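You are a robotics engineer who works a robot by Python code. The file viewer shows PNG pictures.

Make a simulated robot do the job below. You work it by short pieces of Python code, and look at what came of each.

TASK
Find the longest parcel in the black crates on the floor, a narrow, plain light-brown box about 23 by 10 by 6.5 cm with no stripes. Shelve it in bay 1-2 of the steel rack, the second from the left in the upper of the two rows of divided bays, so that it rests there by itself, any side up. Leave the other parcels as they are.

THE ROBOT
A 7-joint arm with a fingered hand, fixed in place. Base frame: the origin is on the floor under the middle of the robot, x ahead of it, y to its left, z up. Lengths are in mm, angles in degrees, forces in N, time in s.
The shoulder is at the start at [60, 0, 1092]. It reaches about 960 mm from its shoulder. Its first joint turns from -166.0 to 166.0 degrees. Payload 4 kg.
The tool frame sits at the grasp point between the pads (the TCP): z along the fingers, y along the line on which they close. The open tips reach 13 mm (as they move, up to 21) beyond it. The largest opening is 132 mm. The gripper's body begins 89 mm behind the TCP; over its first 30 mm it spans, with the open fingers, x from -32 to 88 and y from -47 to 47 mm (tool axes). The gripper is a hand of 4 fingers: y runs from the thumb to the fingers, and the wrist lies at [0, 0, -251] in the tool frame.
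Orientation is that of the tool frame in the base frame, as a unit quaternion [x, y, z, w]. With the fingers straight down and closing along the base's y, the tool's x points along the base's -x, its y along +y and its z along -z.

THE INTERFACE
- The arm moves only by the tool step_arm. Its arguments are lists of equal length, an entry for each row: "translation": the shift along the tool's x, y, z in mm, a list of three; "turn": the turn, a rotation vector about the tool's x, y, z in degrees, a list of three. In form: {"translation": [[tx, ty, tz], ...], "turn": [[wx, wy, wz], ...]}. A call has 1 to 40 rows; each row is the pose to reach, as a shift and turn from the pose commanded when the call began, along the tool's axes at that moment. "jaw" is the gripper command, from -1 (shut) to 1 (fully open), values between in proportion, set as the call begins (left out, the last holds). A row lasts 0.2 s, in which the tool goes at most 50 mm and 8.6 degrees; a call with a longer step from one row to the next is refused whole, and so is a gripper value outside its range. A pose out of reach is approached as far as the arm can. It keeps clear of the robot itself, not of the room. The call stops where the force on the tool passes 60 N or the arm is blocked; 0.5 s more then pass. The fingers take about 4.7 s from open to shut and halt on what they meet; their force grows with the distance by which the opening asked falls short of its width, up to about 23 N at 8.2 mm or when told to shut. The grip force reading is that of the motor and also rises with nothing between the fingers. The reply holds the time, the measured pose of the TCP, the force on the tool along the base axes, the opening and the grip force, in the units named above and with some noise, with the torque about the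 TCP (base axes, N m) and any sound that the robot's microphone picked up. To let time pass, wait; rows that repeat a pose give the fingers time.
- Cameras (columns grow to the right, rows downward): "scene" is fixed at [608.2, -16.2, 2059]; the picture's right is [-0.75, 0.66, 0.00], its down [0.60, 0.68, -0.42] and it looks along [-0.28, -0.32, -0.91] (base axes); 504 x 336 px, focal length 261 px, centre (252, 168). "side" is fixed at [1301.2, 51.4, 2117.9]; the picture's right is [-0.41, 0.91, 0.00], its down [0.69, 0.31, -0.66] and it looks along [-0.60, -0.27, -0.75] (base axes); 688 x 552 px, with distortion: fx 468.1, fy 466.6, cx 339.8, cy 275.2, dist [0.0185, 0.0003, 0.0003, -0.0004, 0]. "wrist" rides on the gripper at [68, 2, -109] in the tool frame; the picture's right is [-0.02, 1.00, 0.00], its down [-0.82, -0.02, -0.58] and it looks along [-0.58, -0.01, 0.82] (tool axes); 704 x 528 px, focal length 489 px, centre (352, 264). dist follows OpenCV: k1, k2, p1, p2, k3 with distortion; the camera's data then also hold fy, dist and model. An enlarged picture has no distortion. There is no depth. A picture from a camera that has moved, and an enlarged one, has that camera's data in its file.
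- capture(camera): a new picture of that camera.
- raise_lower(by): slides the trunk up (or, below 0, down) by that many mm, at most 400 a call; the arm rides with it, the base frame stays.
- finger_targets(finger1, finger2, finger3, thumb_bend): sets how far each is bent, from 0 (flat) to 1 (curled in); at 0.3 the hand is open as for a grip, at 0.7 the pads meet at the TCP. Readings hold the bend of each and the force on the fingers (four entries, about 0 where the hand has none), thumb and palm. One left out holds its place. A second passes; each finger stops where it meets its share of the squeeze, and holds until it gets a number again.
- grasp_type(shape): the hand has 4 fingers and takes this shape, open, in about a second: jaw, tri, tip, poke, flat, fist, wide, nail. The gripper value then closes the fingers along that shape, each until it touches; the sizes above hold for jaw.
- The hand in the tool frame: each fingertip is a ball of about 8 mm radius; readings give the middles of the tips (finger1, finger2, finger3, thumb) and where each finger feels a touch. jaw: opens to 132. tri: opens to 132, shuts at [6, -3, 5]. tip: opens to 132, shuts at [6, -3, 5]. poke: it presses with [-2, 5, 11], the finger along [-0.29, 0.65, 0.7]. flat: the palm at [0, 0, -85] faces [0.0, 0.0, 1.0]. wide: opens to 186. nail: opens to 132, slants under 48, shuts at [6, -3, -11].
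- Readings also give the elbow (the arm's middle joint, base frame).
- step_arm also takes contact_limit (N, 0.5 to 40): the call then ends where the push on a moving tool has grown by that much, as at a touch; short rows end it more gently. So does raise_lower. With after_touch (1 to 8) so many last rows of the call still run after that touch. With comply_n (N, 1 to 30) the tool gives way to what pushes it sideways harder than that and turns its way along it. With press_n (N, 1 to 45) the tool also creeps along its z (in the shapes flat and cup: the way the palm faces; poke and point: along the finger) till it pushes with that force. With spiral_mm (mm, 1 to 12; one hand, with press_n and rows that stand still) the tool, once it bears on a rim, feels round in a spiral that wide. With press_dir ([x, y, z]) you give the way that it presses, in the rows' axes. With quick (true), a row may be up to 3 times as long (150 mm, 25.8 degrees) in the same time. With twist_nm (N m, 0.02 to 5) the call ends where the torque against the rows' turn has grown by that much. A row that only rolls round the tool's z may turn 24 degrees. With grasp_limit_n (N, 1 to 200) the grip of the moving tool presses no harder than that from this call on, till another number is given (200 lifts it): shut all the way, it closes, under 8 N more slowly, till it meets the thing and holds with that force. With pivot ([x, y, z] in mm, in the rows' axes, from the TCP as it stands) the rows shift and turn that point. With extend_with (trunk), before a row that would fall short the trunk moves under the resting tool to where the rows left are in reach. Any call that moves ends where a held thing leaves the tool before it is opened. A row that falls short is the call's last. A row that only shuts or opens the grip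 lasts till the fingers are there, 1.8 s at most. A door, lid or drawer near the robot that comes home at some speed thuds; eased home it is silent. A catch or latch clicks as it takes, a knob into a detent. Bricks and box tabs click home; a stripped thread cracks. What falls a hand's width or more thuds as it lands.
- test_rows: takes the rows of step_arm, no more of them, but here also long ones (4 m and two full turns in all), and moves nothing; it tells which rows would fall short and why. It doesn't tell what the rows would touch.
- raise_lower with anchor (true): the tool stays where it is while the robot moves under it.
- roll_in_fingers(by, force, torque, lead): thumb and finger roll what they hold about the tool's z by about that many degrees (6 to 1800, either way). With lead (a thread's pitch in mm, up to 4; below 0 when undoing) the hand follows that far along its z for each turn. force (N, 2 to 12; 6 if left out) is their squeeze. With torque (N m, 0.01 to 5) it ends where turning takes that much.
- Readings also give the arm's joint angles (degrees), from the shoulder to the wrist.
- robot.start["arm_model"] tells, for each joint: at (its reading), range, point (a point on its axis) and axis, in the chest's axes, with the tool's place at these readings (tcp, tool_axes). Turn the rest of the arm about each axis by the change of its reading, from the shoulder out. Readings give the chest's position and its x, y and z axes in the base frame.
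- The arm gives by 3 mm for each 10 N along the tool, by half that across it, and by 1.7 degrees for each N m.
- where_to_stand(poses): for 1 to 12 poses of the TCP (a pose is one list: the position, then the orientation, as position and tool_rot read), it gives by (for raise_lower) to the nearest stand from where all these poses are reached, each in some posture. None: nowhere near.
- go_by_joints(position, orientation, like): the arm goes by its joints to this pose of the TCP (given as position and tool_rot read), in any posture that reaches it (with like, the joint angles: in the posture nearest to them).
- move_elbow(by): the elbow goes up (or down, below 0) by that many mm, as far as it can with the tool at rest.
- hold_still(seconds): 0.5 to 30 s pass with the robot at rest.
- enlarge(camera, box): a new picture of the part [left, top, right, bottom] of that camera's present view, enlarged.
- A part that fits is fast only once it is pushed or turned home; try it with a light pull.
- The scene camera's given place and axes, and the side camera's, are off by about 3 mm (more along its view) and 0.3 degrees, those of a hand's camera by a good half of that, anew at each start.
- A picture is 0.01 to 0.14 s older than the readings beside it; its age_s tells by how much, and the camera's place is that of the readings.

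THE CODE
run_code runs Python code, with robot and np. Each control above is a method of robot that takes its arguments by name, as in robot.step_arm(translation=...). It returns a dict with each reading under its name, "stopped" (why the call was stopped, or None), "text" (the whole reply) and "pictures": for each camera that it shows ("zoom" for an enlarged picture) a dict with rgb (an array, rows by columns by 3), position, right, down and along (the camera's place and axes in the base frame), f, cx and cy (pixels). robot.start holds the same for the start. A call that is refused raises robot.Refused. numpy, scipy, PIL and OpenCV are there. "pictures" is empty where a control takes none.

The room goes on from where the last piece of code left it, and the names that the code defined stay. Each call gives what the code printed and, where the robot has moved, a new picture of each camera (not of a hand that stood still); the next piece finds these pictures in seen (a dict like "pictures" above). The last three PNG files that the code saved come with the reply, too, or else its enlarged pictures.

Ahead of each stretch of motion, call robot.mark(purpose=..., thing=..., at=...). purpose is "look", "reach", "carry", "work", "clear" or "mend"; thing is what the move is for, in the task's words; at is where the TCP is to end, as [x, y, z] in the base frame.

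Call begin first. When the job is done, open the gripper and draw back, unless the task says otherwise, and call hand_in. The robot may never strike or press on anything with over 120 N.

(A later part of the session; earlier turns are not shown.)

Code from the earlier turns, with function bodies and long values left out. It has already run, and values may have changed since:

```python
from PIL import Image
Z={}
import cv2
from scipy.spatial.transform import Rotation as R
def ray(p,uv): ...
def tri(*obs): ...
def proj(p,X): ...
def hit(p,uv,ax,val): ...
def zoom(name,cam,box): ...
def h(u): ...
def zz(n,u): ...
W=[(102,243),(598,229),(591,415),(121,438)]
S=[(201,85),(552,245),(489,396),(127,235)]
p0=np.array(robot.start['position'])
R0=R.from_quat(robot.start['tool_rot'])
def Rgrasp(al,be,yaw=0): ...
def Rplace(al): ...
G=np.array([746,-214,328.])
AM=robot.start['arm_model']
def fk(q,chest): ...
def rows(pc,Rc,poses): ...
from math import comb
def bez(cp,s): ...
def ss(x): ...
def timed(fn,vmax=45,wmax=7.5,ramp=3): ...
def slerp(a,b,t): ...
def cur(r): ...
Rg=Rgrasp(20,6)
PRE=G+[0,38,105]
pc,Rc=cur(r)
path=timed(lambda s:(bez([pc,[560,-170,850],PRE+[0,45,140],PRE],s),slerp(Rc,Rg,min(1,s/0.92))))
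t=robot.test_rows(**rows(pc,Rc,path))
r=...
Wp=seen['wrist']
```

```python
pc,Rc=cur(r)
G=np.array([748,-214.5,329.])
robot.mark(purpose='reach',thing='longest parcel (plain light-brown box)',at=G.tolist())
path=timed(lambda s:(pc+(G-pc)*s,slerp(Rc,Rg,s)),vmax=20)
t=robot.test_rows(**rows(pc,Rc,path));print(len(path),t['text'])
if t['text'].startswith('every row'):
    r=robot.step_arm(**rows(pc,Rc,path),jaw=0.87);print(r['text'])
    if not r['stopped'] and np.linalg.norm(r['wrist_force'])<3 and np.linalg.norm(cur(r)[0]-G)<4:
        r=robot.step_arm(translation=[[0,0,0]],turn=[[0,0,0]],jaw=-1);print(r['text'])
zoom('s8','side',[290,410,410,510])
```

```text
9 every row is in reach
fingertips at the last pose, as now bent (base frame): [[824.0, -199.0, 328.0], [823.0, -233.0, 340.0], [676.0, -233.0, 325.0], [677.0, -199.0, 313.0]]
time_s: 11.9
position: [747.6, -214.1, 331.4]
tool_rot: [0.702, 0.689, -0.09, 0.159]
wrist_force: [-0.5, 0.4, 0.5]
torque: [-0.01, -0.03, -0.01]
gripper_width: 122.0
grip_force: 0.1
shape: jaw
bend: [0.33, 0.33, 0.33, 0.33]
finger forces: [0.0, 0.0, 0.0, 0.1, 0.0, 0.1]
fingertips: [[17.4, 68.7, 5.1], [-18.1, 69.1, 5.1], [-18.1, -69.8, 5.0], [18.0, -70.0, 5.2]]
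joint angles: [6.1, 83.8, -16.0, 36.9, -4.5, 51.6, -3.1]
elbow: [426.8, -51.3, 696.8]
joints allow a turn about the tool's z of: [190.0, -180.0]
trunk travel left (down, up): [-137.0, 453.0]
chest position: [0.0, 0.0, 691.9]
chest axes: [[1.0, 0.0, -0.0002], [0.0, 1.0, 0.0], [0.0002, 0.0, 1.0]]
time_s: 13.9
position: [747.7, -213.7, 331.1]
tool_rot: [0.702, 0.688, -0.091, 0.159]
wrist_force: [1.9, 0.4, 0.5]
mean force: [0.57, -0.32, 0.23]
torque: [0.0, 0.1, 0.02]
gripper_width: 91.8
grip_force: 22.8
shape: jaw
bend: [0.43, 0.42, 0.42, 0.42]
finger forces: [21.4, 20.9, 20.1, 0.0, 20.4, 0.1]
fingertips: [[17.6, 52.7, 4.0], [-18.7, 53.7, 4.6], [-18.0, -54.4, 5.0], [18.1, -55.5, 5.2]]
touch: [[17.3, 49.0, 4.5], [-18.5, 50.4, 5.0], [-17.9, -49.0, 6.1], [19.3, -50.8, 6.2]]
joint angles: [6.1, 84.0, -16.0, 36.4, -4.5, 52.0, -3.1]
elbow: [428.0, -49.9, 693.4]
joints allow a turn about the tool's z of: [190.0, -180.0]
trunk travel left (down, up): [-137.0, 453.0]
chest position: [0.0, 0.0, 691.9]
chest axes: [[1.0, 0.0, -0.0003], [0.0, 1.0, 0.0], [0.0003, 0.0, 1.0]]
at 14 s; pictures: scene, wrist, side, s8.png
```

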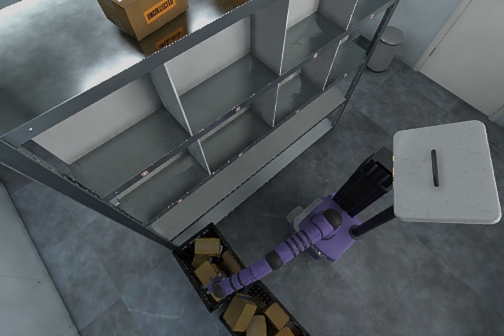

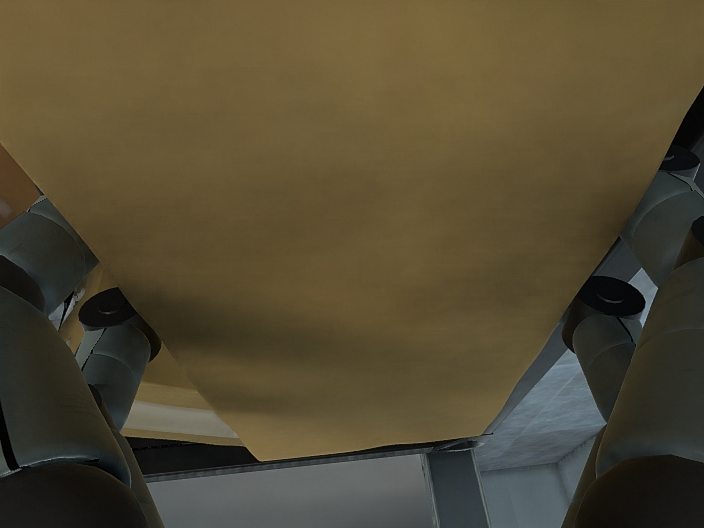

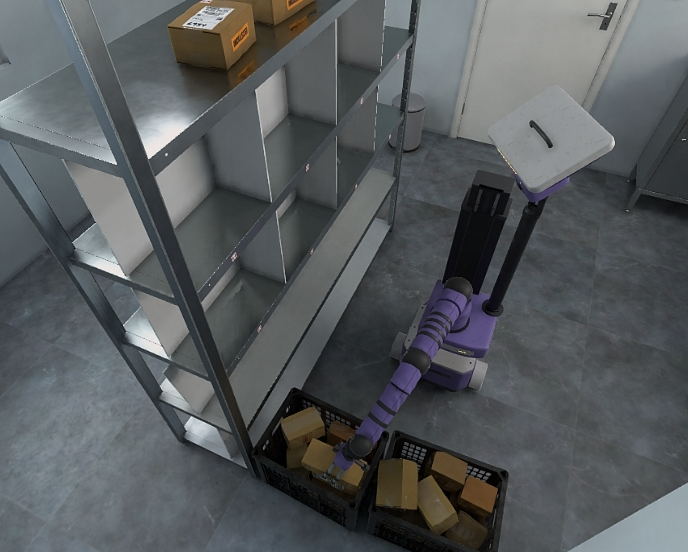

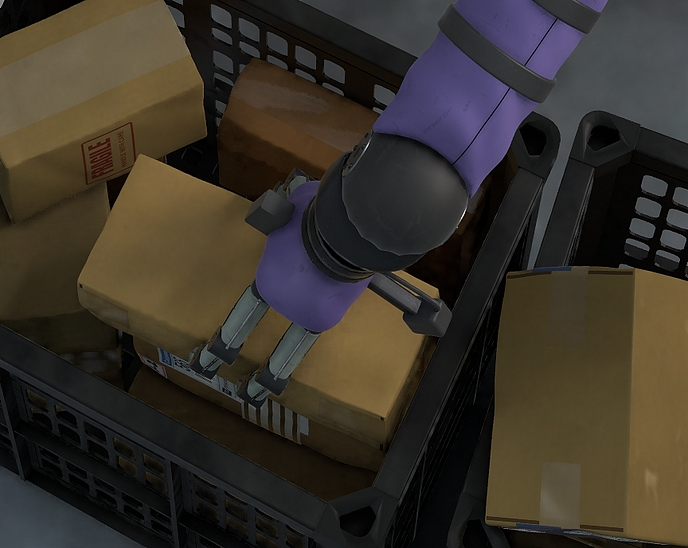

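```python
Z['wg']=seen['wrist'];pg,Rgm=cur(r)
pc,Rc=cur(r)
L=pc+[-25,-8,130]
robot.mark(purpose='carry',thing='longest parcel (plain light-brown box)',at=(L+[0,0,400]).tolist())
path=timed(lambda s:(bez([pc,pc+[0,-7,50],pc+[-5,-8,90],L],s),Rc),vmax=24)
r=robot.step_arm(**rows(pc,Rc,path));print(r['text'])
if not r['stopped'] and r['gripper_width']>88 and sorted(r['finger forces'])[2]>12 and r['wrist_force'][2]<-0.5 and max(abs(t[2]-5) for t in r['touch'])<6:
    r=robot.raise_lower(by=400);print(r['text'])
```

```text
time_s: 16.2
position: [723.8, -222.9, 460.4]
tool_rot: [0.702, 0.689, -0.09, 0.159]
wrist_force: [-0.5, 0.6, -4.3]
torque: [0.0, -0.01, -0.02]
gripper_width: 91.0
grip_force: 23.1
shape: jaw
bend: [0.43, 0.42, 0.42, 0.42]
finger forces: [21.1, 20.4, 20.9, 0.0, 20.6, 0.1]
fingertips: [[17.6, 52.7, 4.0], [-18.7, 53.7, 4.6], [-18.0, -54.4, 5.0], [18.1, -55.5, 5.2]]
touch: [[18.2, 49.3, 5.7], [-18.8, 50.3, 5.0], [-18.3, -49.3, 6.0], [18.6, -51.2, 5.7]]
joint angles: [4.9, 64.5, -16.2, 55.3, -5.4, 51.9, -6.8]
elbow: [405.8, -40.5, 818.9]
joints allow a turn about the tool's z of: [200.0, -180.0]
trunk travel left (down, up): [-137.0, 453.0]
chest position: [0.2, 0.0, 691.9]
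chest axes: [[1.0, 0.0, -0.0006], [0.0, 1.0, 0.0001], [0.0006, -0.0001, 1.0]]
time_s: 21.2
position: [725.2, -221.9, 859.3]
tool_rot: [0.702, 0.689, -0.089, 0.159]
wrist_force: [0.9, 0.3, -3.3]
torque: [-0.02, 0.01, 0.01]
gripper_width: 91.0
grip_force: 22.9
shape: jaw
bend: [0.43, 0.42, 0.42, 0.42]
finger forces: [21.0, 20.5, 20.8, 0.1, 20.5, 0.0]
fingertips: [[17.6, 52.7, 4.0], [-18.7, 53.7, 4.6], [-18.0, -54.4, 5.0], [18.1, -55.5, 5.2]]
touch: [[17.8, 49.0, 5.7], [-18.5, 50.5, 5.3], [-18.0, -49.1, 5.4], [18.6, -49.6, 5.6]]
joint angles: [4.2, 64.6, -17.7, 55.3, -3.7, 51.9, -7.6]
elbow: [406.8, -39.3, 1217.2]
trunk travel left (down, up): [-537.0, 53.0]
chest position: [1.7, 0.4, 1089.8]
chest axes: [[1.0, 0.0, -0.0006], [0.0, 1.0, 0.0], [0.0006, 0.0, 1.0]]
at 21 s; pictures: scene, wrist, side
```

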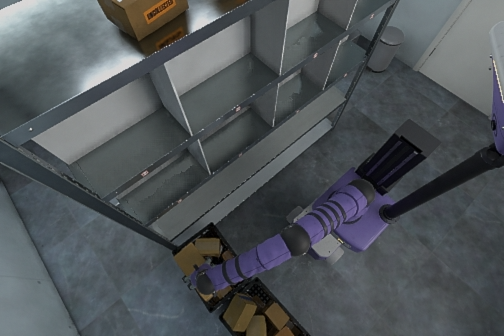

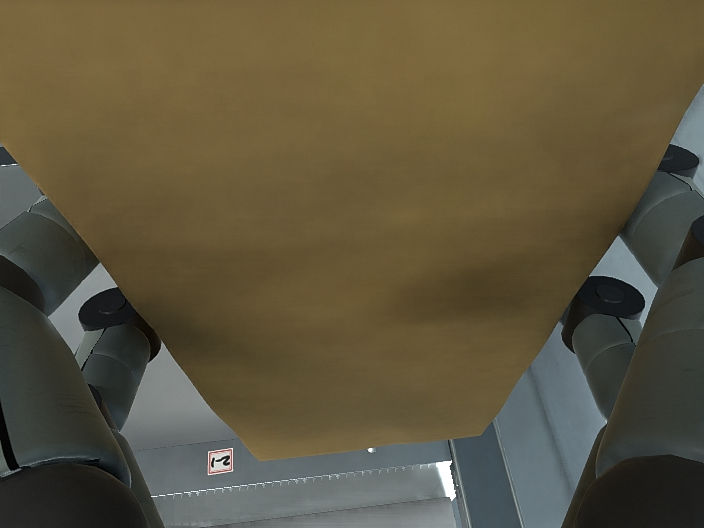

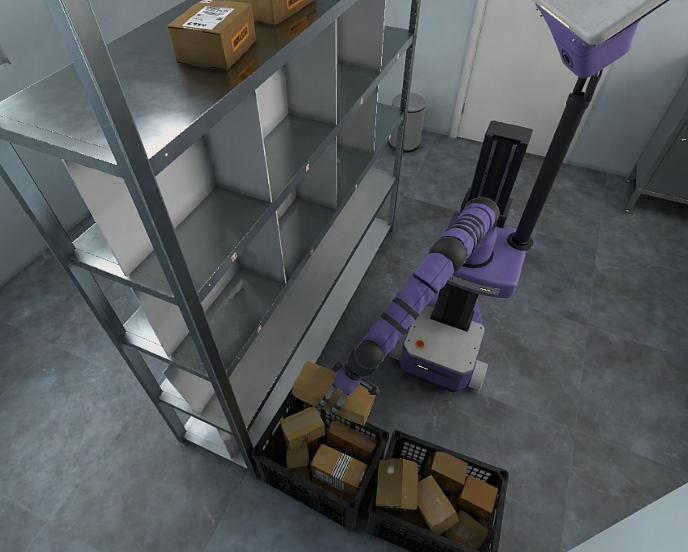

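```python
from scipy.optimize import least_squares
pc,Rc=cur(r);q0=np.array(r['joint angles']);ch=np.array(r['chest position'])
box=np.array([[748.5+sx*50,-216+sy*114,321.5+sz*33] for sx in(-1,1) for sy in(-1,1) for sz in(-1,1)])
boxT=Rgm.inv().apply(box-pg)
Q=R.from_matrix(np.array([[-1,0,0],[0,0,1],[0,1,0]],float).T)
Rp=Q*Rgm
print(Rp.as_matrix(),Rp.apply(boxT))
PP=np.array([205,-445,1392.])
def ik(p,Rr,qi,j3=None):
    def f(q):
        a,b,_=fk(q,ch);return np.r_[a-p,(b.inv()*Rr).as_rotvec()*300,(q[2]-(qi[2] if j3 is None else j3))*0.5]
    return least_squares(f,qi).x
q1=ik(PP,Rp,np.array([55,0,0,100,50,40,40.]),0);print(q0,q1)
for s in np.linspace(0,1,11):
    a,b,pts=fk(q0+(q1-q0)*s,ch);B=a+b.apply(boxT)
    print(round(s,1),a,'miny',B[:,1].min().round(),'elb',pts[3],'wr',pts[5],b.apply([0,0,1]),np.degrees((Rc.inv()*b).magnitude()).round())
zoom('s9','side',[240,380,410,530])
zoom('s10','side',[280,345,390,435])
```

```text
[[-0.04 -1.   -0.09]
 [-0.35  0.1  -0.93]
 [ 0.94 -0.   -0.35]] [[  49.2  -42.6 -116.3]
 [  49.2   23.4 -116.3]
 [  49.2  -42.6  111.7]
 [  49.2   23.4  111.7]
 [ -50.8  -42.6 -116.3]
 [ -50.8   23.4 -116.3]
 [ -50.8  -42.6  111.7]
 [ -50.8   23.4  111.7]]
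[  4.2  64.6 -17.7  55.3  -3.7  51.9  -7.6] [ 51.73 -15.58  -0.   108.   -63.8   46.37 163.15]
0.0 [ 725.91 -221.42  860.19] miny -338.0 elb [ 408.97  -36.52 1216.37] wr [ 702.77 -134.39 1094.91] [ 0.09 -0.35 -0.93] 0.0
0.1 [ 700.67 -282.15  925.95] miny -410.0 elb [ 384.29  -60.85 1263.55] wr [ 674.61 -181.41 1154.81] [ 0.1  -0.4  -0.91] 20.0
0.2 [ 664.9  -336.69  989.89] miny -466.0 elb [ 351.93  -79.85 1307.42] wr [ 637.26 -221.47 1211.62] [ 0.11 -0.46 -0.88] 39.0
0.3 [ 620.19 -383.7  1051.56] miny -504.0 elb [ 313.27  -92.1  1347.12] wr [ 592.35 -253.21 1264.64] [ 0.11 -0.52 -0.85] 58.0
0.4 [ 568.25 -422.11 1110.59] miny -527.0 elb [ 269.99  -96.51 1381.86] wr [ 541.73 -275.65 1313.2 ] [ 0.11 -0.58 -0.81] 77.0
0.5 [ 510.84 -451.11 1166.65] miny -537.0 elb [ 224.    -92.38 1410.97] wr [ 487.36 -288.19 1356.67] [ 0.09 -0.65 -0.76] 96.0
0.6 [ 449.77 -470.16 1219.44] miny -537.0 elb [ 177.29  -79.47 1433.86] wr [ 431.26 -290.65 1394.47] [ 0.07 -0.71 -0.7 ] 114.0
0.7 [ 386.85 -478.96 1268.68] miny -555.0 elb [ 131.91  -57.94 1450.08] wr [ 375.44 -283.25 1426.06] [ 0.05 -0.78 -0.63] 131.0
0.8 [ 323.91 -477.48 1314.06] miny -552.0 elb [  89.82  -28.42 1459.29] wr [ 321.81 -266.66 1451.01] [ 0.01 -0.84 -0.54] 148.0
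0.9 [ 262.72 -465.98 1355.28] miny -528.0 elb [  52.79    8.02 1461.3 ] wr [ 272.13 -241.94 1468.95] [-0.04 -0.89 -0.45] 165.0
1.0 [ 205. -445. 1392.] miny -488.0 elb [  22.36   49.99 1456.06] wr [ 227.89 -210.49 1479.66] [-0.09 -0.93 -0.35] 180.0
at 21 s; pictures: s9.png, s10.png
```

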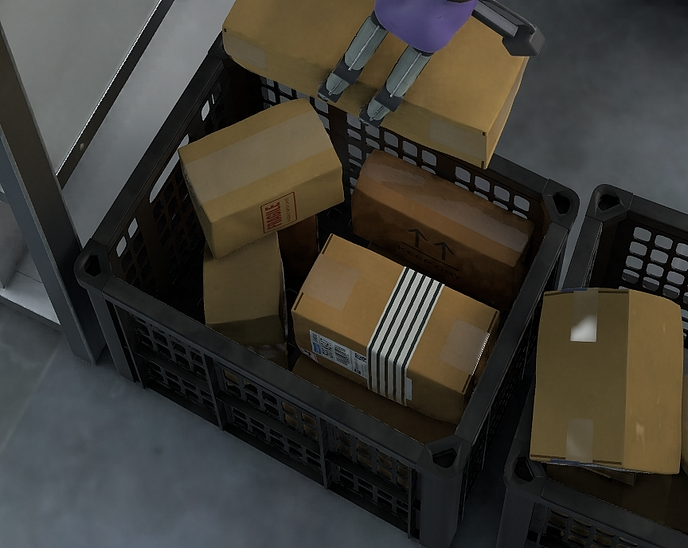

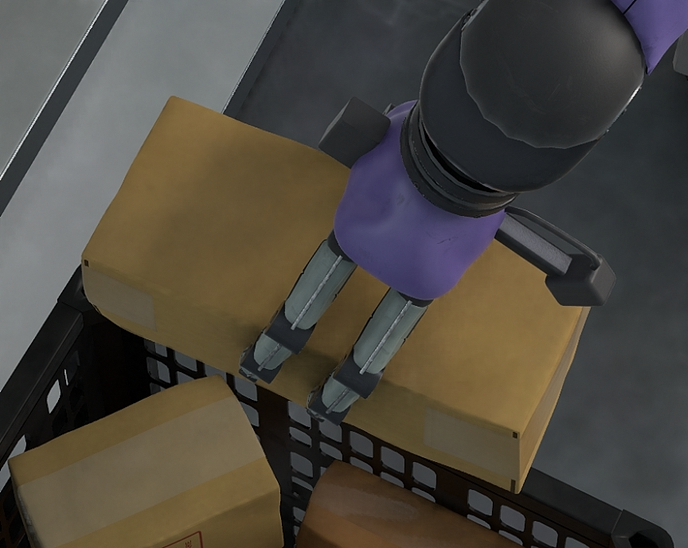

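```python
PP=np.array([185,-450,1392.])
q1=ik(PP,Rp,q1,0);print(q1)
Ra=fk(q0,ch)[1];dR=Ra.inv()*Rc
def carry(s):
    b=fk(q0+(q1-q0)*s,ch)[1]*R.from_rotvec(dR.as_rotvec()*(1-s))
    return bez([pc,[690,-250,1120],[330,-340,1385],PP],s),b
path=timed(carry,vmax=42,wmax=7.5)
q=q0.copy()
for p,b in path:
    q=ik(p,b,q);B=p+b.apply(boxT)
    print(p.round(),B[:,1].min().round(),q.round(),fk(q,ch)[2][3].round())
def rows(pc,Rc,poses):
    tr=[];tu=[];prev=np.zeros(3)
    for p,rr in poses:
        v=(Rc.inv()*rr).as_rotvec(degrees=True);n=np.linalg.norm(v)
        if n>90:
            v2=v*(n-360)/n
            if np.linalg.norm(v2-prev)<np.linalg.norm(v-prev):v=v2
        prev=v;tr.append(Rc.inv().apply(np.array(p)-pc).tolist());tu.append(v.tolist())
    return dict(translation=tr,turn=tu)
print(len(path),robot.test_rows(**rows(pc,Rc,path+[(np.array([185,-625,1385.]),Rp),(np.array([185,-625,1355.]),Rp)]))['text'])
```

```text
[ 55.86 -16.78  -0.   108.96 -61.83  42.8  160.15]
[ 724. -223.  866.] -340.0 [  4.  64. -18.  56.  -4.  52.  -6.] [ 407.  -36. 1222.]
[ 722. -224.  881.] -345.0 [  4.  62. -18.  58.  -5.  52.  -2.] [ 403.  -35. 1233.]
[ 717. -227.  902.] -351.0 [  4.  59. -18.  60.  -7.  52.   4.] [ 395.  -32. 1250.]
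[ 708. -231.  931.] -359.0 [  3.  55. -18.  63.  -9.  52.  12.] [ 384.  -30. 1272.]
[ 696. -236.  960.] -365.0 [  3.  51. -18.  66. -11.  52.  20.] [ 371.  -28. 1294.]
[ 683. -241.  989.] -371.0 [  3.  47. -18.  69. -13.  52.  27.] [ 355.  -26. 1316.]
[ 667. -247. 1018.] -375.0 [  3.  43. -18.  73. -16.  53.  35.] [ 338.  -24. 1337.]
[ 650. -253. 1046.] -379.0 [  3.  39. -18.  76. -19.  53.  43.] [ 319.  -23. 1357.]
[ 630. -259. 1074.] -382.0 [  3.  34. -18.  79. -21.  54.  50.] [ 298.  -22. 1376.]
[ 609. -266. 1102.] -384.0 [  3.  30. -18.  82. -24.  55.  58.] [ 276.  -21. 1393.]
[ 587. -274. 1129.] -386.0 [  3.  26. -18.  85. -27.  56.  65.] [ 253.  -20. 1408.]
[ 563. -282. 1156.] -388.0 [  3.  21. -18.  87. -30.  57.  72.] [ 228.  -20. 1421.]
[ 538. -291. 1182.] -389.0 [  3.  17. -18.  90. -33.  58.  79.] [ 203.  -19. 1433.]
[ 512. -300. 1207.] -390.0 [  4.  13. -18.  92. -36.  59.  86.] [ 178.  -19. 1442.]
[ 485. -309. 1231.] -392.0 [  4.   9. -18.  94. -38.  60.  93.] [ 153.  -18. 1450.]
[ 457. -319. 1254.] -394.0 [  5.   5. -18.  95. -41.  62.  99.] [ 128.  -17. 1455.]
[ 429. -330. 1275.] -397.0 [  6.   1. -18.  97. -44.  63. 105.] [ 104.  -16. 1459.]
[ 401. -341. 1296.] -411.0 [  7.  -2. -18.  98. -47.  63. 111.] [  81.  -14. 1461.]
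[ 373. -352. 1314.] -426.0 [  9.  -6. -18.  99. -49.  64. 116.] [  60.  -11. 1461.]
[ 345. -364. 1332.] -440.0 [ 10.  -8. -18. 101. -52.  64. 122.] [  40.   -7. 1461.]
[ 317. -376. 1347.] -451.0 [ 13. -11. -18. 102. -54.  64. 128.] [  24.   -3. 1460.]
[ 290. -388. 1360.] -462.0 [ 15. -13. -18. 103. -57.  63. 133.] [   9.    3. 1458.]
[ 264. -401. 1372.] -471.0 [ 18. -15. -18. 104. -59.  61. 139.] [  -2.    9. 1456.]
[ 240. -415. 1381.] -478.0 [ 21. -17. -18. 105. -62.  59. 145.] [ -10.   16. 1454.]
[ 216. -428. 1387.] -485.0 [ 25. -18. -18. 107. -65.  56. 152.] [ -14.   23. 1453.]
[ 200. -439. 1390.] -489.0 [ 28. -18. -18. 108. -67.  53. 158.] [ -15.   28. 1453.]
[ 190. -446. 1392.] -491.0 [ 30. -18. -18. 109. -69.  51. 162.] [ -14.   30. 1453.]
[ 185. -450. 1392.] -493.0 [ 31. -18. -18. 109. -70.  50. 165.] [ -13.   32. 1453.]
28 every row is in reach
fingertips at the last pose, as now bent (base frame): [[129.0, -631.0, 1372.0], [129.0, -618.0, 1338.0], [237.0, -629.0, 1338.0], [238.0, -642.0, 1372.0]]
at 21 s; pictures: scene, wrist, side
```

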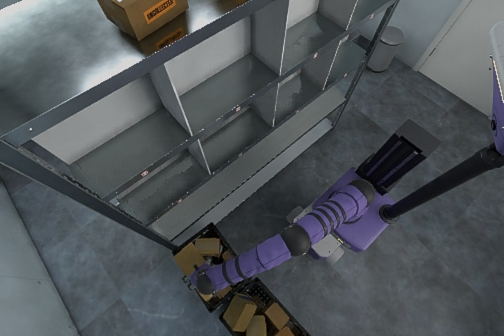

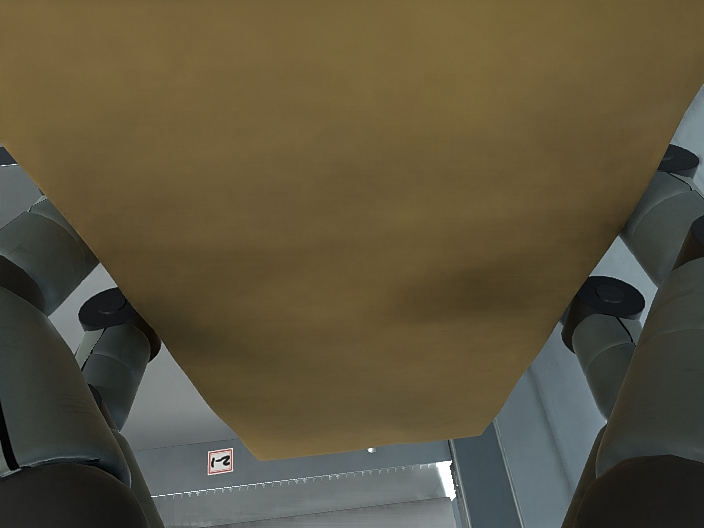

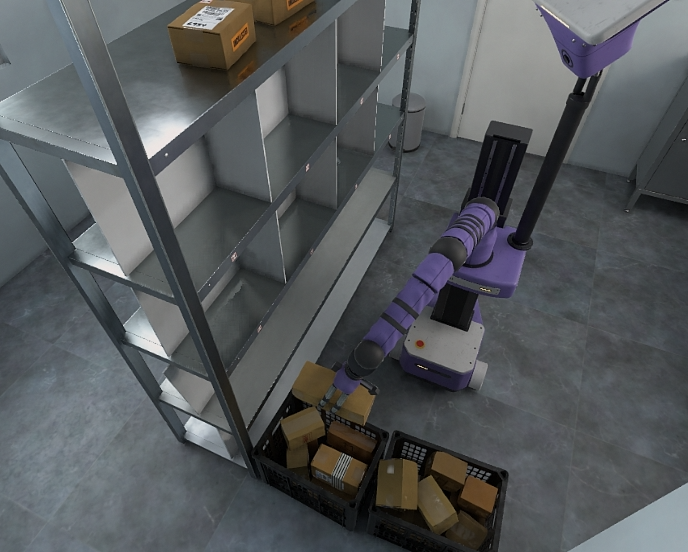

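```python
robot.mark(purpose='carry',thing='longest parcel to bay 1-2',at=PP.tolist())
r=robot.step_arm(**rows(pc,Rc,path));print(r['text'])
zoom('s11','side',[280,80,400,200])
p=zoom('c3','scene',[195,55,315,145]); Image.fromarray(cv2.resize(p['rgb'],None,fx=2,fy=2,interpolation=cv2.INTER_CUBIC)).save('c3.png')
```

```text
time_s: 27.3
position: [183.0, -450.0, 1392.6]
tool_rot: [-0.551, 0.608, -0.385, -0.422]
wrist_force: [0.2, -0.1, -3.7]
torque: [0.0, 0.0, 0.01]
gripper_width: 91.1
grip_force: 24.1
shape: jaw
bend: [0.43, 0.42, 0.42, 0.42]
finger forces: [21.4, 20.9, 21.6, 0.0, 20.6, 0.0]
fingertips: [[17.6, 52.7, 4.0], [-18.7, 53.7, 4.6], [-18.0, -54.4, 5.0], [18.1, -55.5, 5.2]]
touch: [[17.7, 48.7, 5.0], [-19.1, 49.8, 4.5], [-17.9, -49.8, 5.9], [18.7, -51.0, 5.6]]
joint angles: [-58.7, 27.2, -139.2, 109.2, -10.7, 25.5, 120.3]
elbow: [154.9, 107.7, 1432.9]
joints allow a turn about the tool's z of: [110.0, -310.0]
trunk travel left (down, up): [-537.0, 53.0]
chest position: [0.1, 0.0, 1092.0]
chest axes: [[1.0, 0.0001, -0.0004], [-0.0001, 1.0, 0.0001], [0.0004, -0.0001, 1.0]]
at 27 s; pictures: scene, wrist, side, s11.png, c3.png
```

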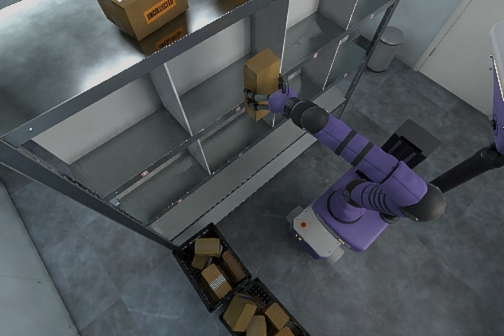

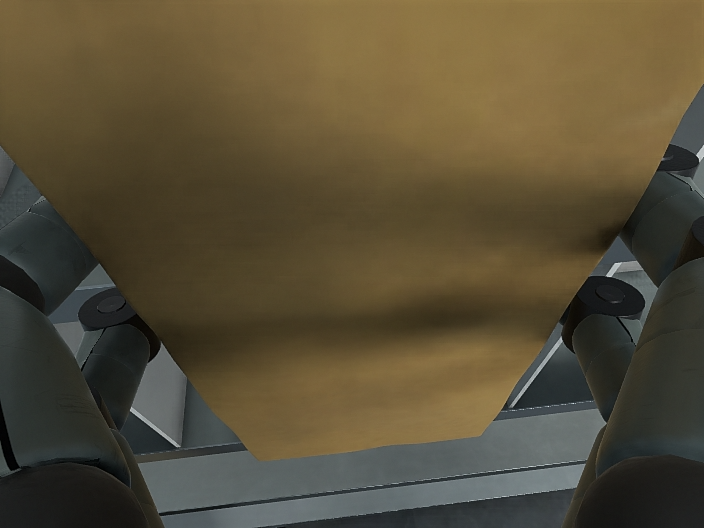

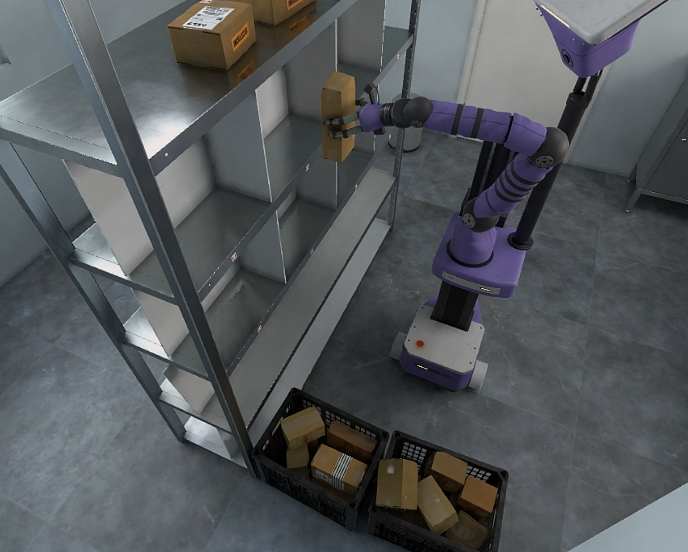

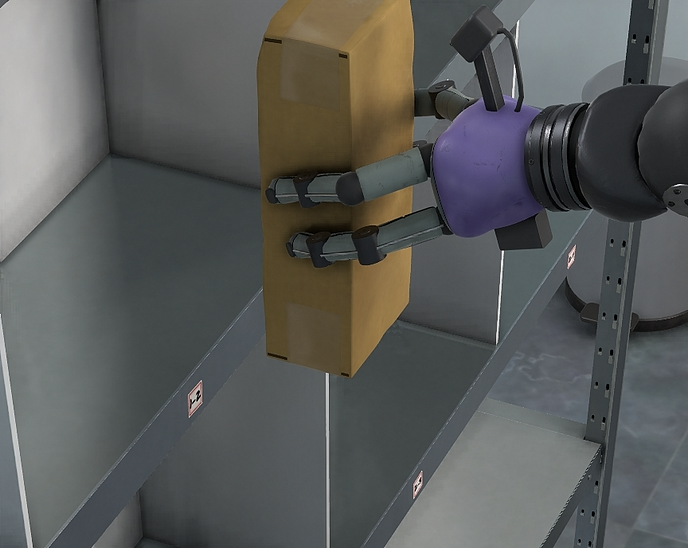

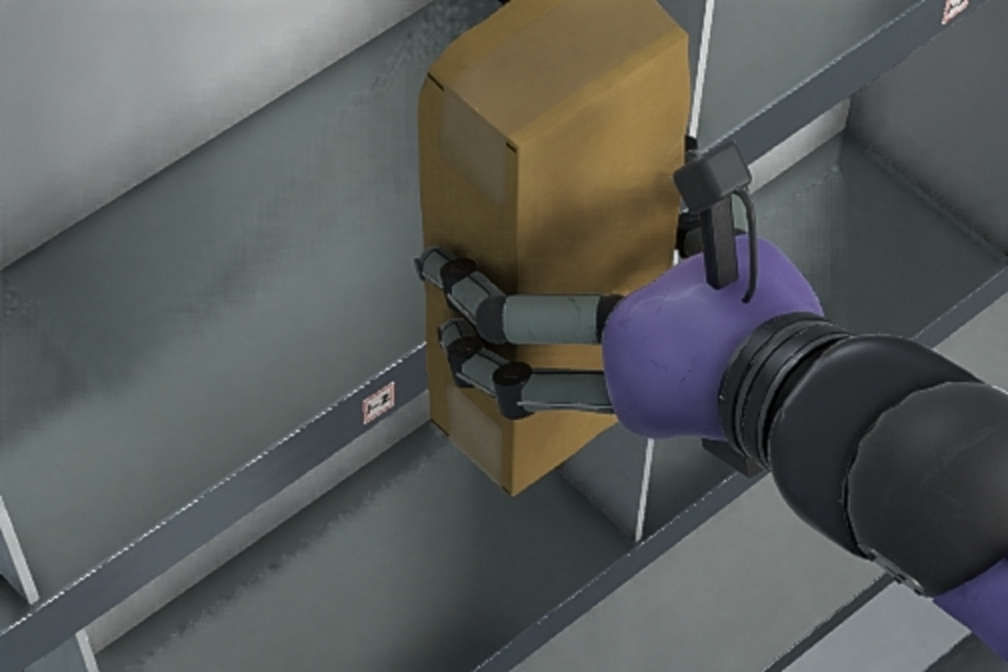

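```python
pc,Rc=cur(r)
for n,s,c in [('top near',(349,52),(517,145)),('bot near',(352,378),(512,496)),('top far',(264,38),(428,72)),('bot far',(267,354),(431,421)),('mark tn',(343,56),(511,147)),('mark bn',(344,374),(506,490)),('mark tf',(273,41),(436,82)),('mark bf',(277,356),(439,427)),('label',(195,398),(379,402))]:
    print(n,*tri((Z['s11'],s),(Z['c3'],h(c))))
print((pc+Rc.apply(boxT)))
print('bottom near -x corner',hit(Z['s11'],(409,301),1,-427))
print((Rp*Rc.inv()).as_rotvec(degrees=True))
for x in (185,205):
    print(robot.test_rows(**rows(pc,Rc,[(np.array([x,-630,1385.]),Rp),(np.array([x,-630,1352.]),Rp),(np.array([x+15,-470,1420.]),Rp)]))['text'])
```

```text
top near [ 237.49 -417.74 1510.83] [0.3, 0.3]
bot near [ 238.   -415.12 1290.04] [0.0, 0.0]
top far [ 234.92 -472.36 1506.11] [0.8, 0.8]
bot far [ 238.53 -474.67 1291.02] [1.2, 1.2]
mark tn [ 237.49 -421.27 1507.48] [0.6, 0.6]
mark bn [ 238.38 -419.82 1291.44] [0.9, 0.9]
mark tf [ 236.18 -466.08 1506.3 ] [0.7, 0.7]
mark bf [ 238.48 -468.09 1291.82] [0.5, 0.5]
label [ 218.96 -541.54 1223.97] [0.7, 0.7]
[[ 232.35 -492.68 1276.39]
 [ 232.21 -426.68 1276.29]
 [ 232.23 -492.32 1504.39]
 [ 232.09 -426.32 1504.29]
 [ 132.35 -492.89 1276.34]
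 [ 132.21 -426.89 1276.24]
 [ 132.23 -492.53 1504.34]
 [ 132.09 -426.53 1504.24]]
bottom near -x corner [ 113.29 -427.   1268.97]
[ 0.09  0.03 -0.12]
every row is in reach
fingertips at the last pose, as now bent (base frame): [[146.0, -476.0, 1436.0], [146.0, -463.0, 1402.0], [254.0, -474.0, 1403.0], [255.0, -487.0, 1436.0]]
every row is in reach
fingertips at the last pose, as now bent (base frame): [[166.0, -476.0, 1436.0], [166.0, -463.0, 1402.0], [274.0, -474.0, 1403.0], [275.0, -487.0, 1436.0]]
at 27 s; pictures: scene, wrist, side
```

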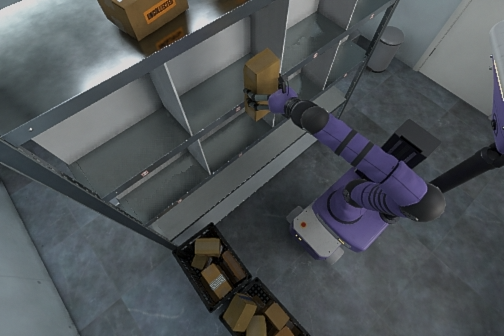

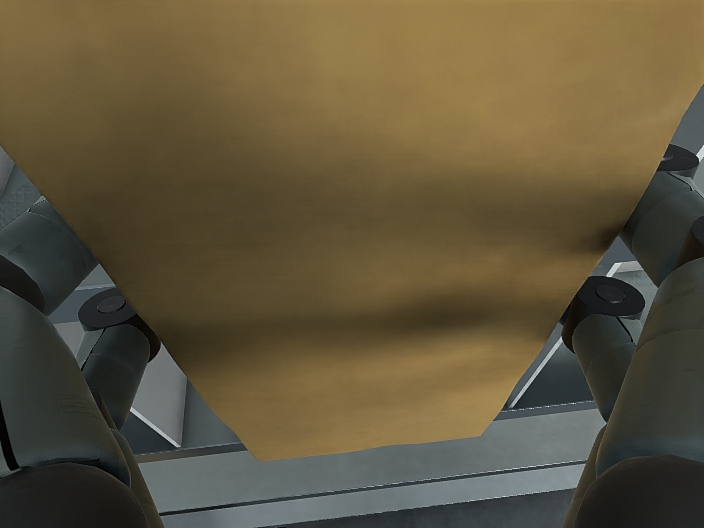

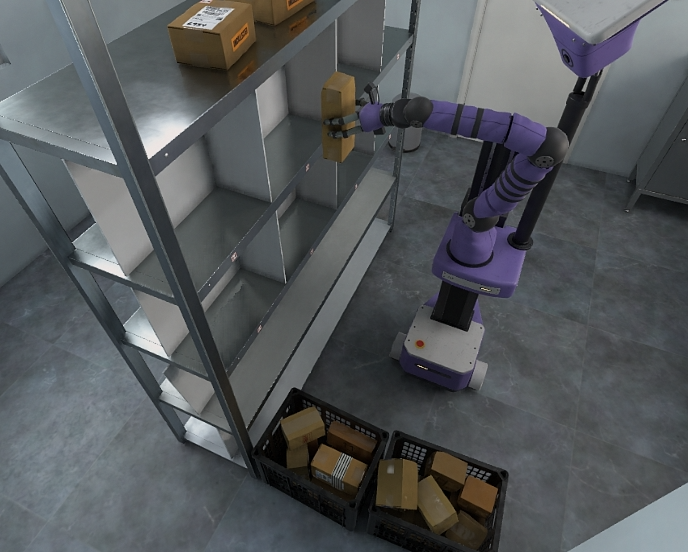

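```python
IN=np.array([195,-643,1368.])
robot.mark(purpose='carry',thing='longest parcel into bay 1-2',at=[195,-643,1351])
path=timed(lambda s:(bez([pc,[188,-540,1392],[195,-640,1390],IN],s),Rc),vmax=28)
r=robot.step_arm(**rows(pc,Rc,path));print(r['text'])
if not r['stopped'] and r['wrist_force'][2]<-2 and np.linalg.norm(r['wrist_force'][:2])<2.5:
    pc,Rc=cur(r)
    path=[(pc+[0,0,-2*(i+1)],Rc) for i in range(14)]
    r=robot.step_arm(**rows(pc,Rc,path),contact_limit=3);print(r['stopped'],r['text'])
zoom('s12','side',[255,70,375,190])
```

```text
time_s: 30.1
position: [195.7, -644.9, 1369.2]
tool_rot: [-0.551, 0.609, -0.384, -0.422]
wrist_force: [-0.3, -0.2, -3.8]
torque: [0.05, 0.0, 0.03]
gripper_width: 91.1
grip_force: 23.3
shape: jaw
bend: [0.43, 0.42, 0.42, 0.42]
finger forces: [21.3, 21.0, 21.5, 0.0, 20.6, 0.1]
fingertips: [[17.6, 52.7, 4.0], [-18.7, 53.7, 4.6], [-18.0, -54.4, 5.0], [18.1, -55.5, 5.2]]
touch: [[18.4, 48.5, 5.2], [-20.1, 50.0, 4.7], [-17.7, -49.6, 6.1], [18.2, -51.0, 6.1]]
joint angles: [20.6, 19.3, -64.8, 84.0, -12.1, 20.9, 121.8]
elbow: [177.4, -80.0, 1432.0]
joints allow a turn about the tool's z of: [100.0, -320.0]
trunk travel left (down, up): [-537.0, 53.0]
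chest position: [0.8, -1.0, 1091.2]
chest axes: [[1.0, 0.0001, -0.0002], [-0.0001, 1.0, 0.0002], [0.0002, -0.0002, 1.0]]
stopped in row 11: the force on the tool changed by as much as was asked; the commanded pose now lies on the row's line, as far along as the tool got time_s: 32.8
position: [195.8, -643.3, 1351.3]
tool_rot: [-0.551, 0.609, -0.386, -0.421]
wrist_force: [0.6, -0.2, -1.5]
torque: [0.0, -0.09, 0.04]
gripper_width: 91.1
grip_force: 23.0
shape: jaw
bend: [0.43, 0.42, 0.42, 0.42]
finger forces: [21.1, 20.7, 21.2, 0.1, 20.4, 0.0]
fingertips: [[17.6, 52.7, 4.0], [-18.6, 54.5, 4.5], [-18.0, -54.4, 5.0], [18.1, -55.5, 5.2]]
touch: [[17.4, 48.3, 4.9], [-19.2, 49.8, 5.1], [-17.5, -49.5, 6.4], [18.4, -50.4, 6.5]]
joint angles: [18.7, 20.2, -66.9, 87.3, -12.3, 17.7, 123.3]
elbow: [180.0, -76.5, 1431.2]
joints allow a turn about the tool's z of: [110.0, -330.0]
trunk travel left (down, up): [-536.0, 54.0]
chest position: [0.7, -0.9, 1091.2]
chest axes: [[1.0, 0.0001, -0.0001], [-0.0001, 1.0, 0.0001], [0.0001, -0.0001, 1.0]]
stopped in row 11: the force on the tool changed by as much as was asked; the commanded pose now lies on the row's line, as far along as the tool got
at 33 s; pictures: scene, wrist, side, s12.png
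```

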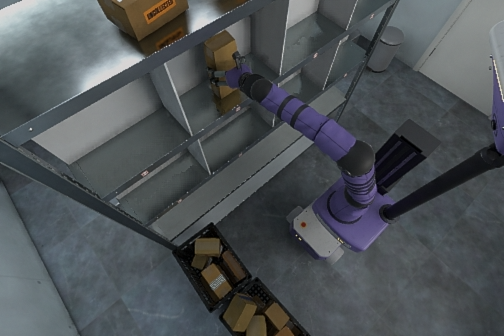

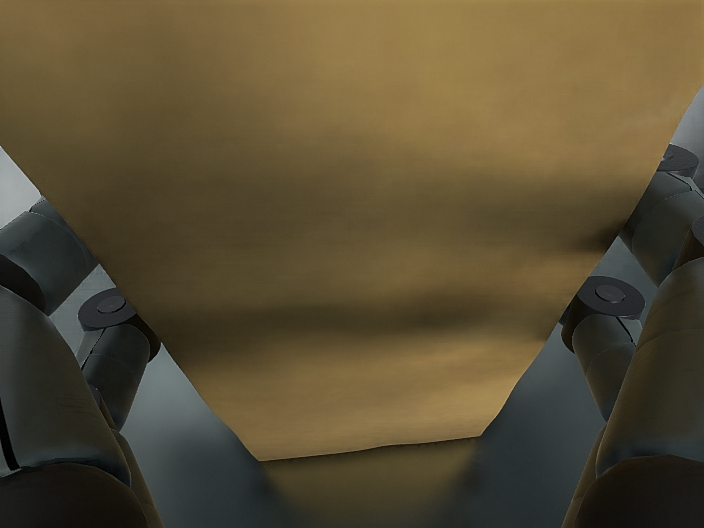

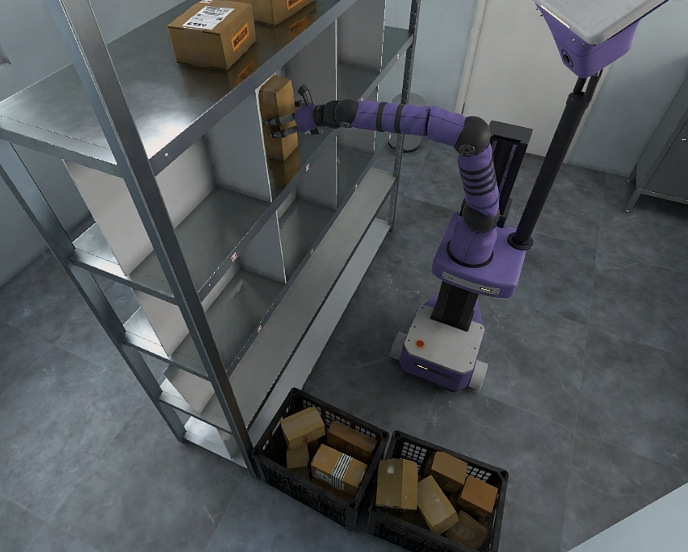

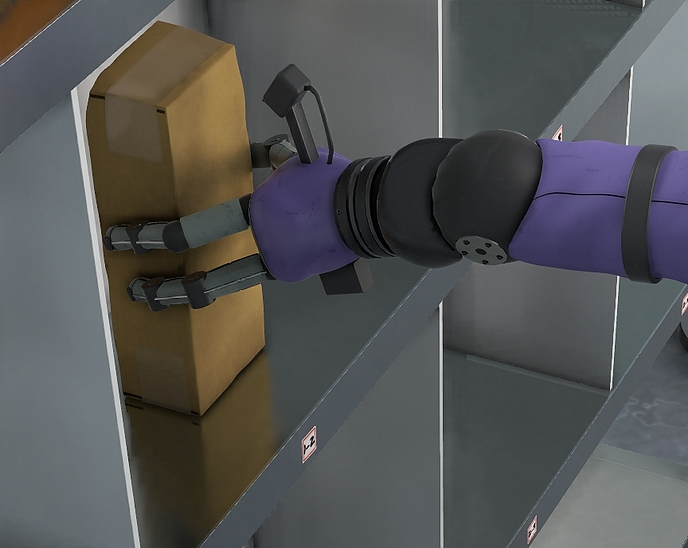

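```python
OUT=np.array([208,-455,1385.])
robot.mark(purpose='clear',thing='longest parcel in bay 1-2',at=OUT.tolist())
r=robot.step_arm(translation=[[0,0,0]],turn=[[0,0,0]],jaw=1);print(r['text'])
zoom('s13','side',[255,70,375,190])
```

```text
time_s: 34.4
position: [196.1, -643.3, 1351.0]
tool_rot: [-0.55, 0.609, -0.384, -0.423]
wrist_force: [0.1, -0.3, -0.1]
mean force: [-0.26, 0.13, -0.53]
torque: [0.03, 0.02, -0.01]
gripper_width: 131.7
grip_force: 0.0
shape: jaw
bend: [0.3, 0.3, 0.3, 0.3]
finger forces: [0.0, 0.0, 0.1, 0.0, 0.0, 0.0]
fingertips: [[17.7, 73.8, 5.4], [-18.1, 74.5, 5.3], [-18.2, -73.9, 4.7], [17.8, -73.9, 4.7]]
joint angles: [18.7, 20.3, -66.9, 87.3, -12.3, 17.7, 123.3]
elbow: [180.0, -76.5, 1431.2]
joints allow a turn about the tool's z of: [110.0, -330.0]
trunk travel left (down, up): [-536.0, 54.0]
chest position: [0.7, -0.8, 1091.2]
chest axes: [[1.0, 0.0001, -0.0001], [-0.0001, 1.0, 0.0], [0.0001, 0.0, 1.0]]
at 34 s; pictures: scene, wrist, side, s13.png
```

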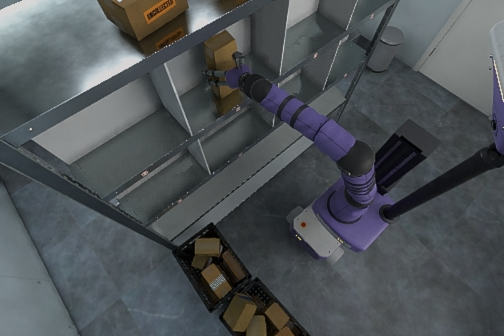

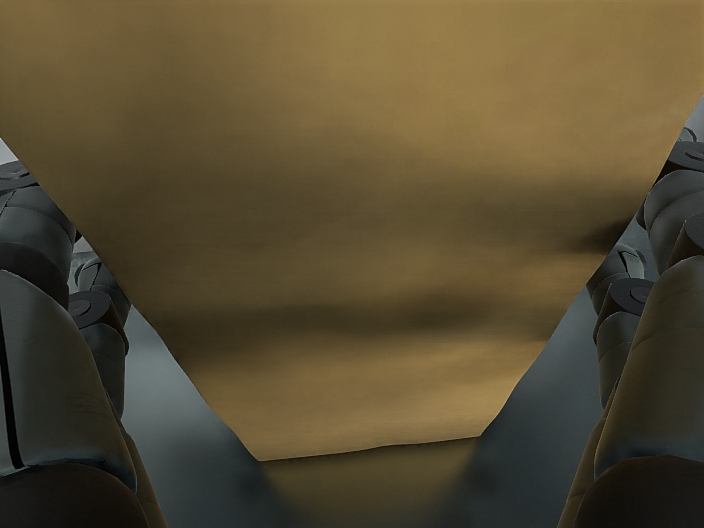

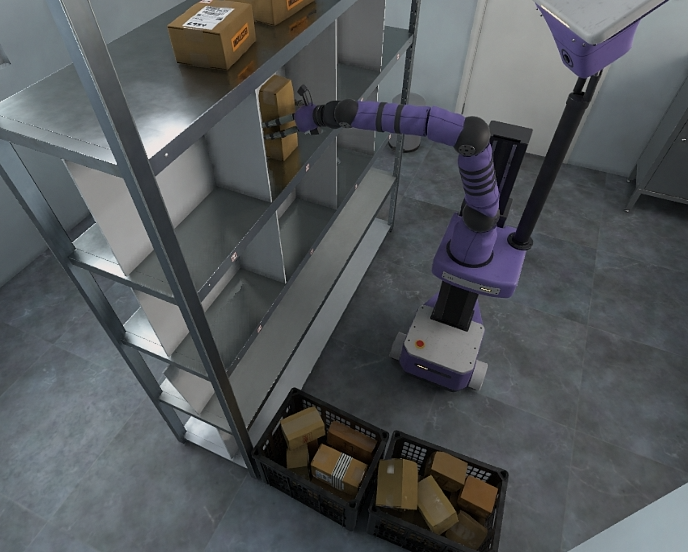

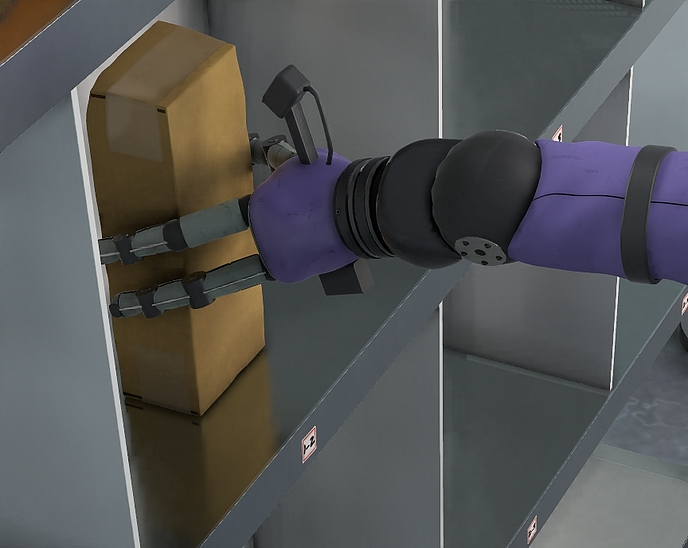

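```python
pc,Rc=cur(r)
OUT=np.array([202,-475,1385.])
robot.mark(purpose='clear',thing='longest parcel in bay 1-2',at=OUT.tolist())
path=timed(lambda s:(pc+(OUT-pc)*s,Rc),vmax=30)
t=robot.test_rows(**rows(pc,Rc,path));print(t['text'])
if t['text'].startswith('every row'):
    r=robot.step_arm(**rows(pc,Rc,path));print(r['text'])
zoom('s14','side',[245,65,375,205])
a=zoom('s15','side',[240,380,410,530]);b=zoom('s16','side',[355,420,520,552])
Image.fromarray(np.vstack([np.hstack([Z['s1']['rgb'],a['rgb']]),np.hstack([Z['s2']['rgb'],b['rgb']])])).save('cmp.png')
Image.fromarray(Z['s14']['rgb']).save('final.png')
zoom('c4','scene',[160,20,310,140])
```

```text
every row is in reach
fingertips at the last pose, as now bent (base frame): [[126.0, -479.0, 1401.0], [127.0, -466.0, 1367.0], [274.0, -481.0, 1368.0], [273.0, -493.0, 1401.0]]
time_s: 36.7
position: [200.2, -475.4, 1385.9]
tool_rot: [-0.55, 0.609, -0.384, -0.423]
wrist_force: [-0.6, 0.2, 0.4]
torque: [0.01, -0.04, -0.01]
gripper_width: 131.9
grip_force: 0.1
shape: jaw
bend: [0.3, 0.3, 0.3, 0.3]
finger forces: [0.0, 0.0, 0.1, 0.0, 0.0, 0.0]
fingertips: [[17.7, 73.8, 5.4], [-18.1, 74.5, 5.3], [-18.2, -73.9, 4.7], [17.8, -73.9, 4.7]]
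joint angles: [-51.3, 24.5, -130.4, 106.4, -14.6, 24.4, 125.6]
elbow: [163.5, 83.3, 1436.1]
joints allow a turn about the tool's z of: [110.0, -320.0]
trunk travel left (down, up): [-536.0, 54.0]
chest position: [0.6, -0.8, 1091.5]
chest axes: [[1.0, 0.0001, 0.0], [-0.0001, 1.0, 0.0], [0.0, 0.0, 1.0]]
at 37 s; pictures: scene, wrist, side, cmp.png, final.png, c4.png
```

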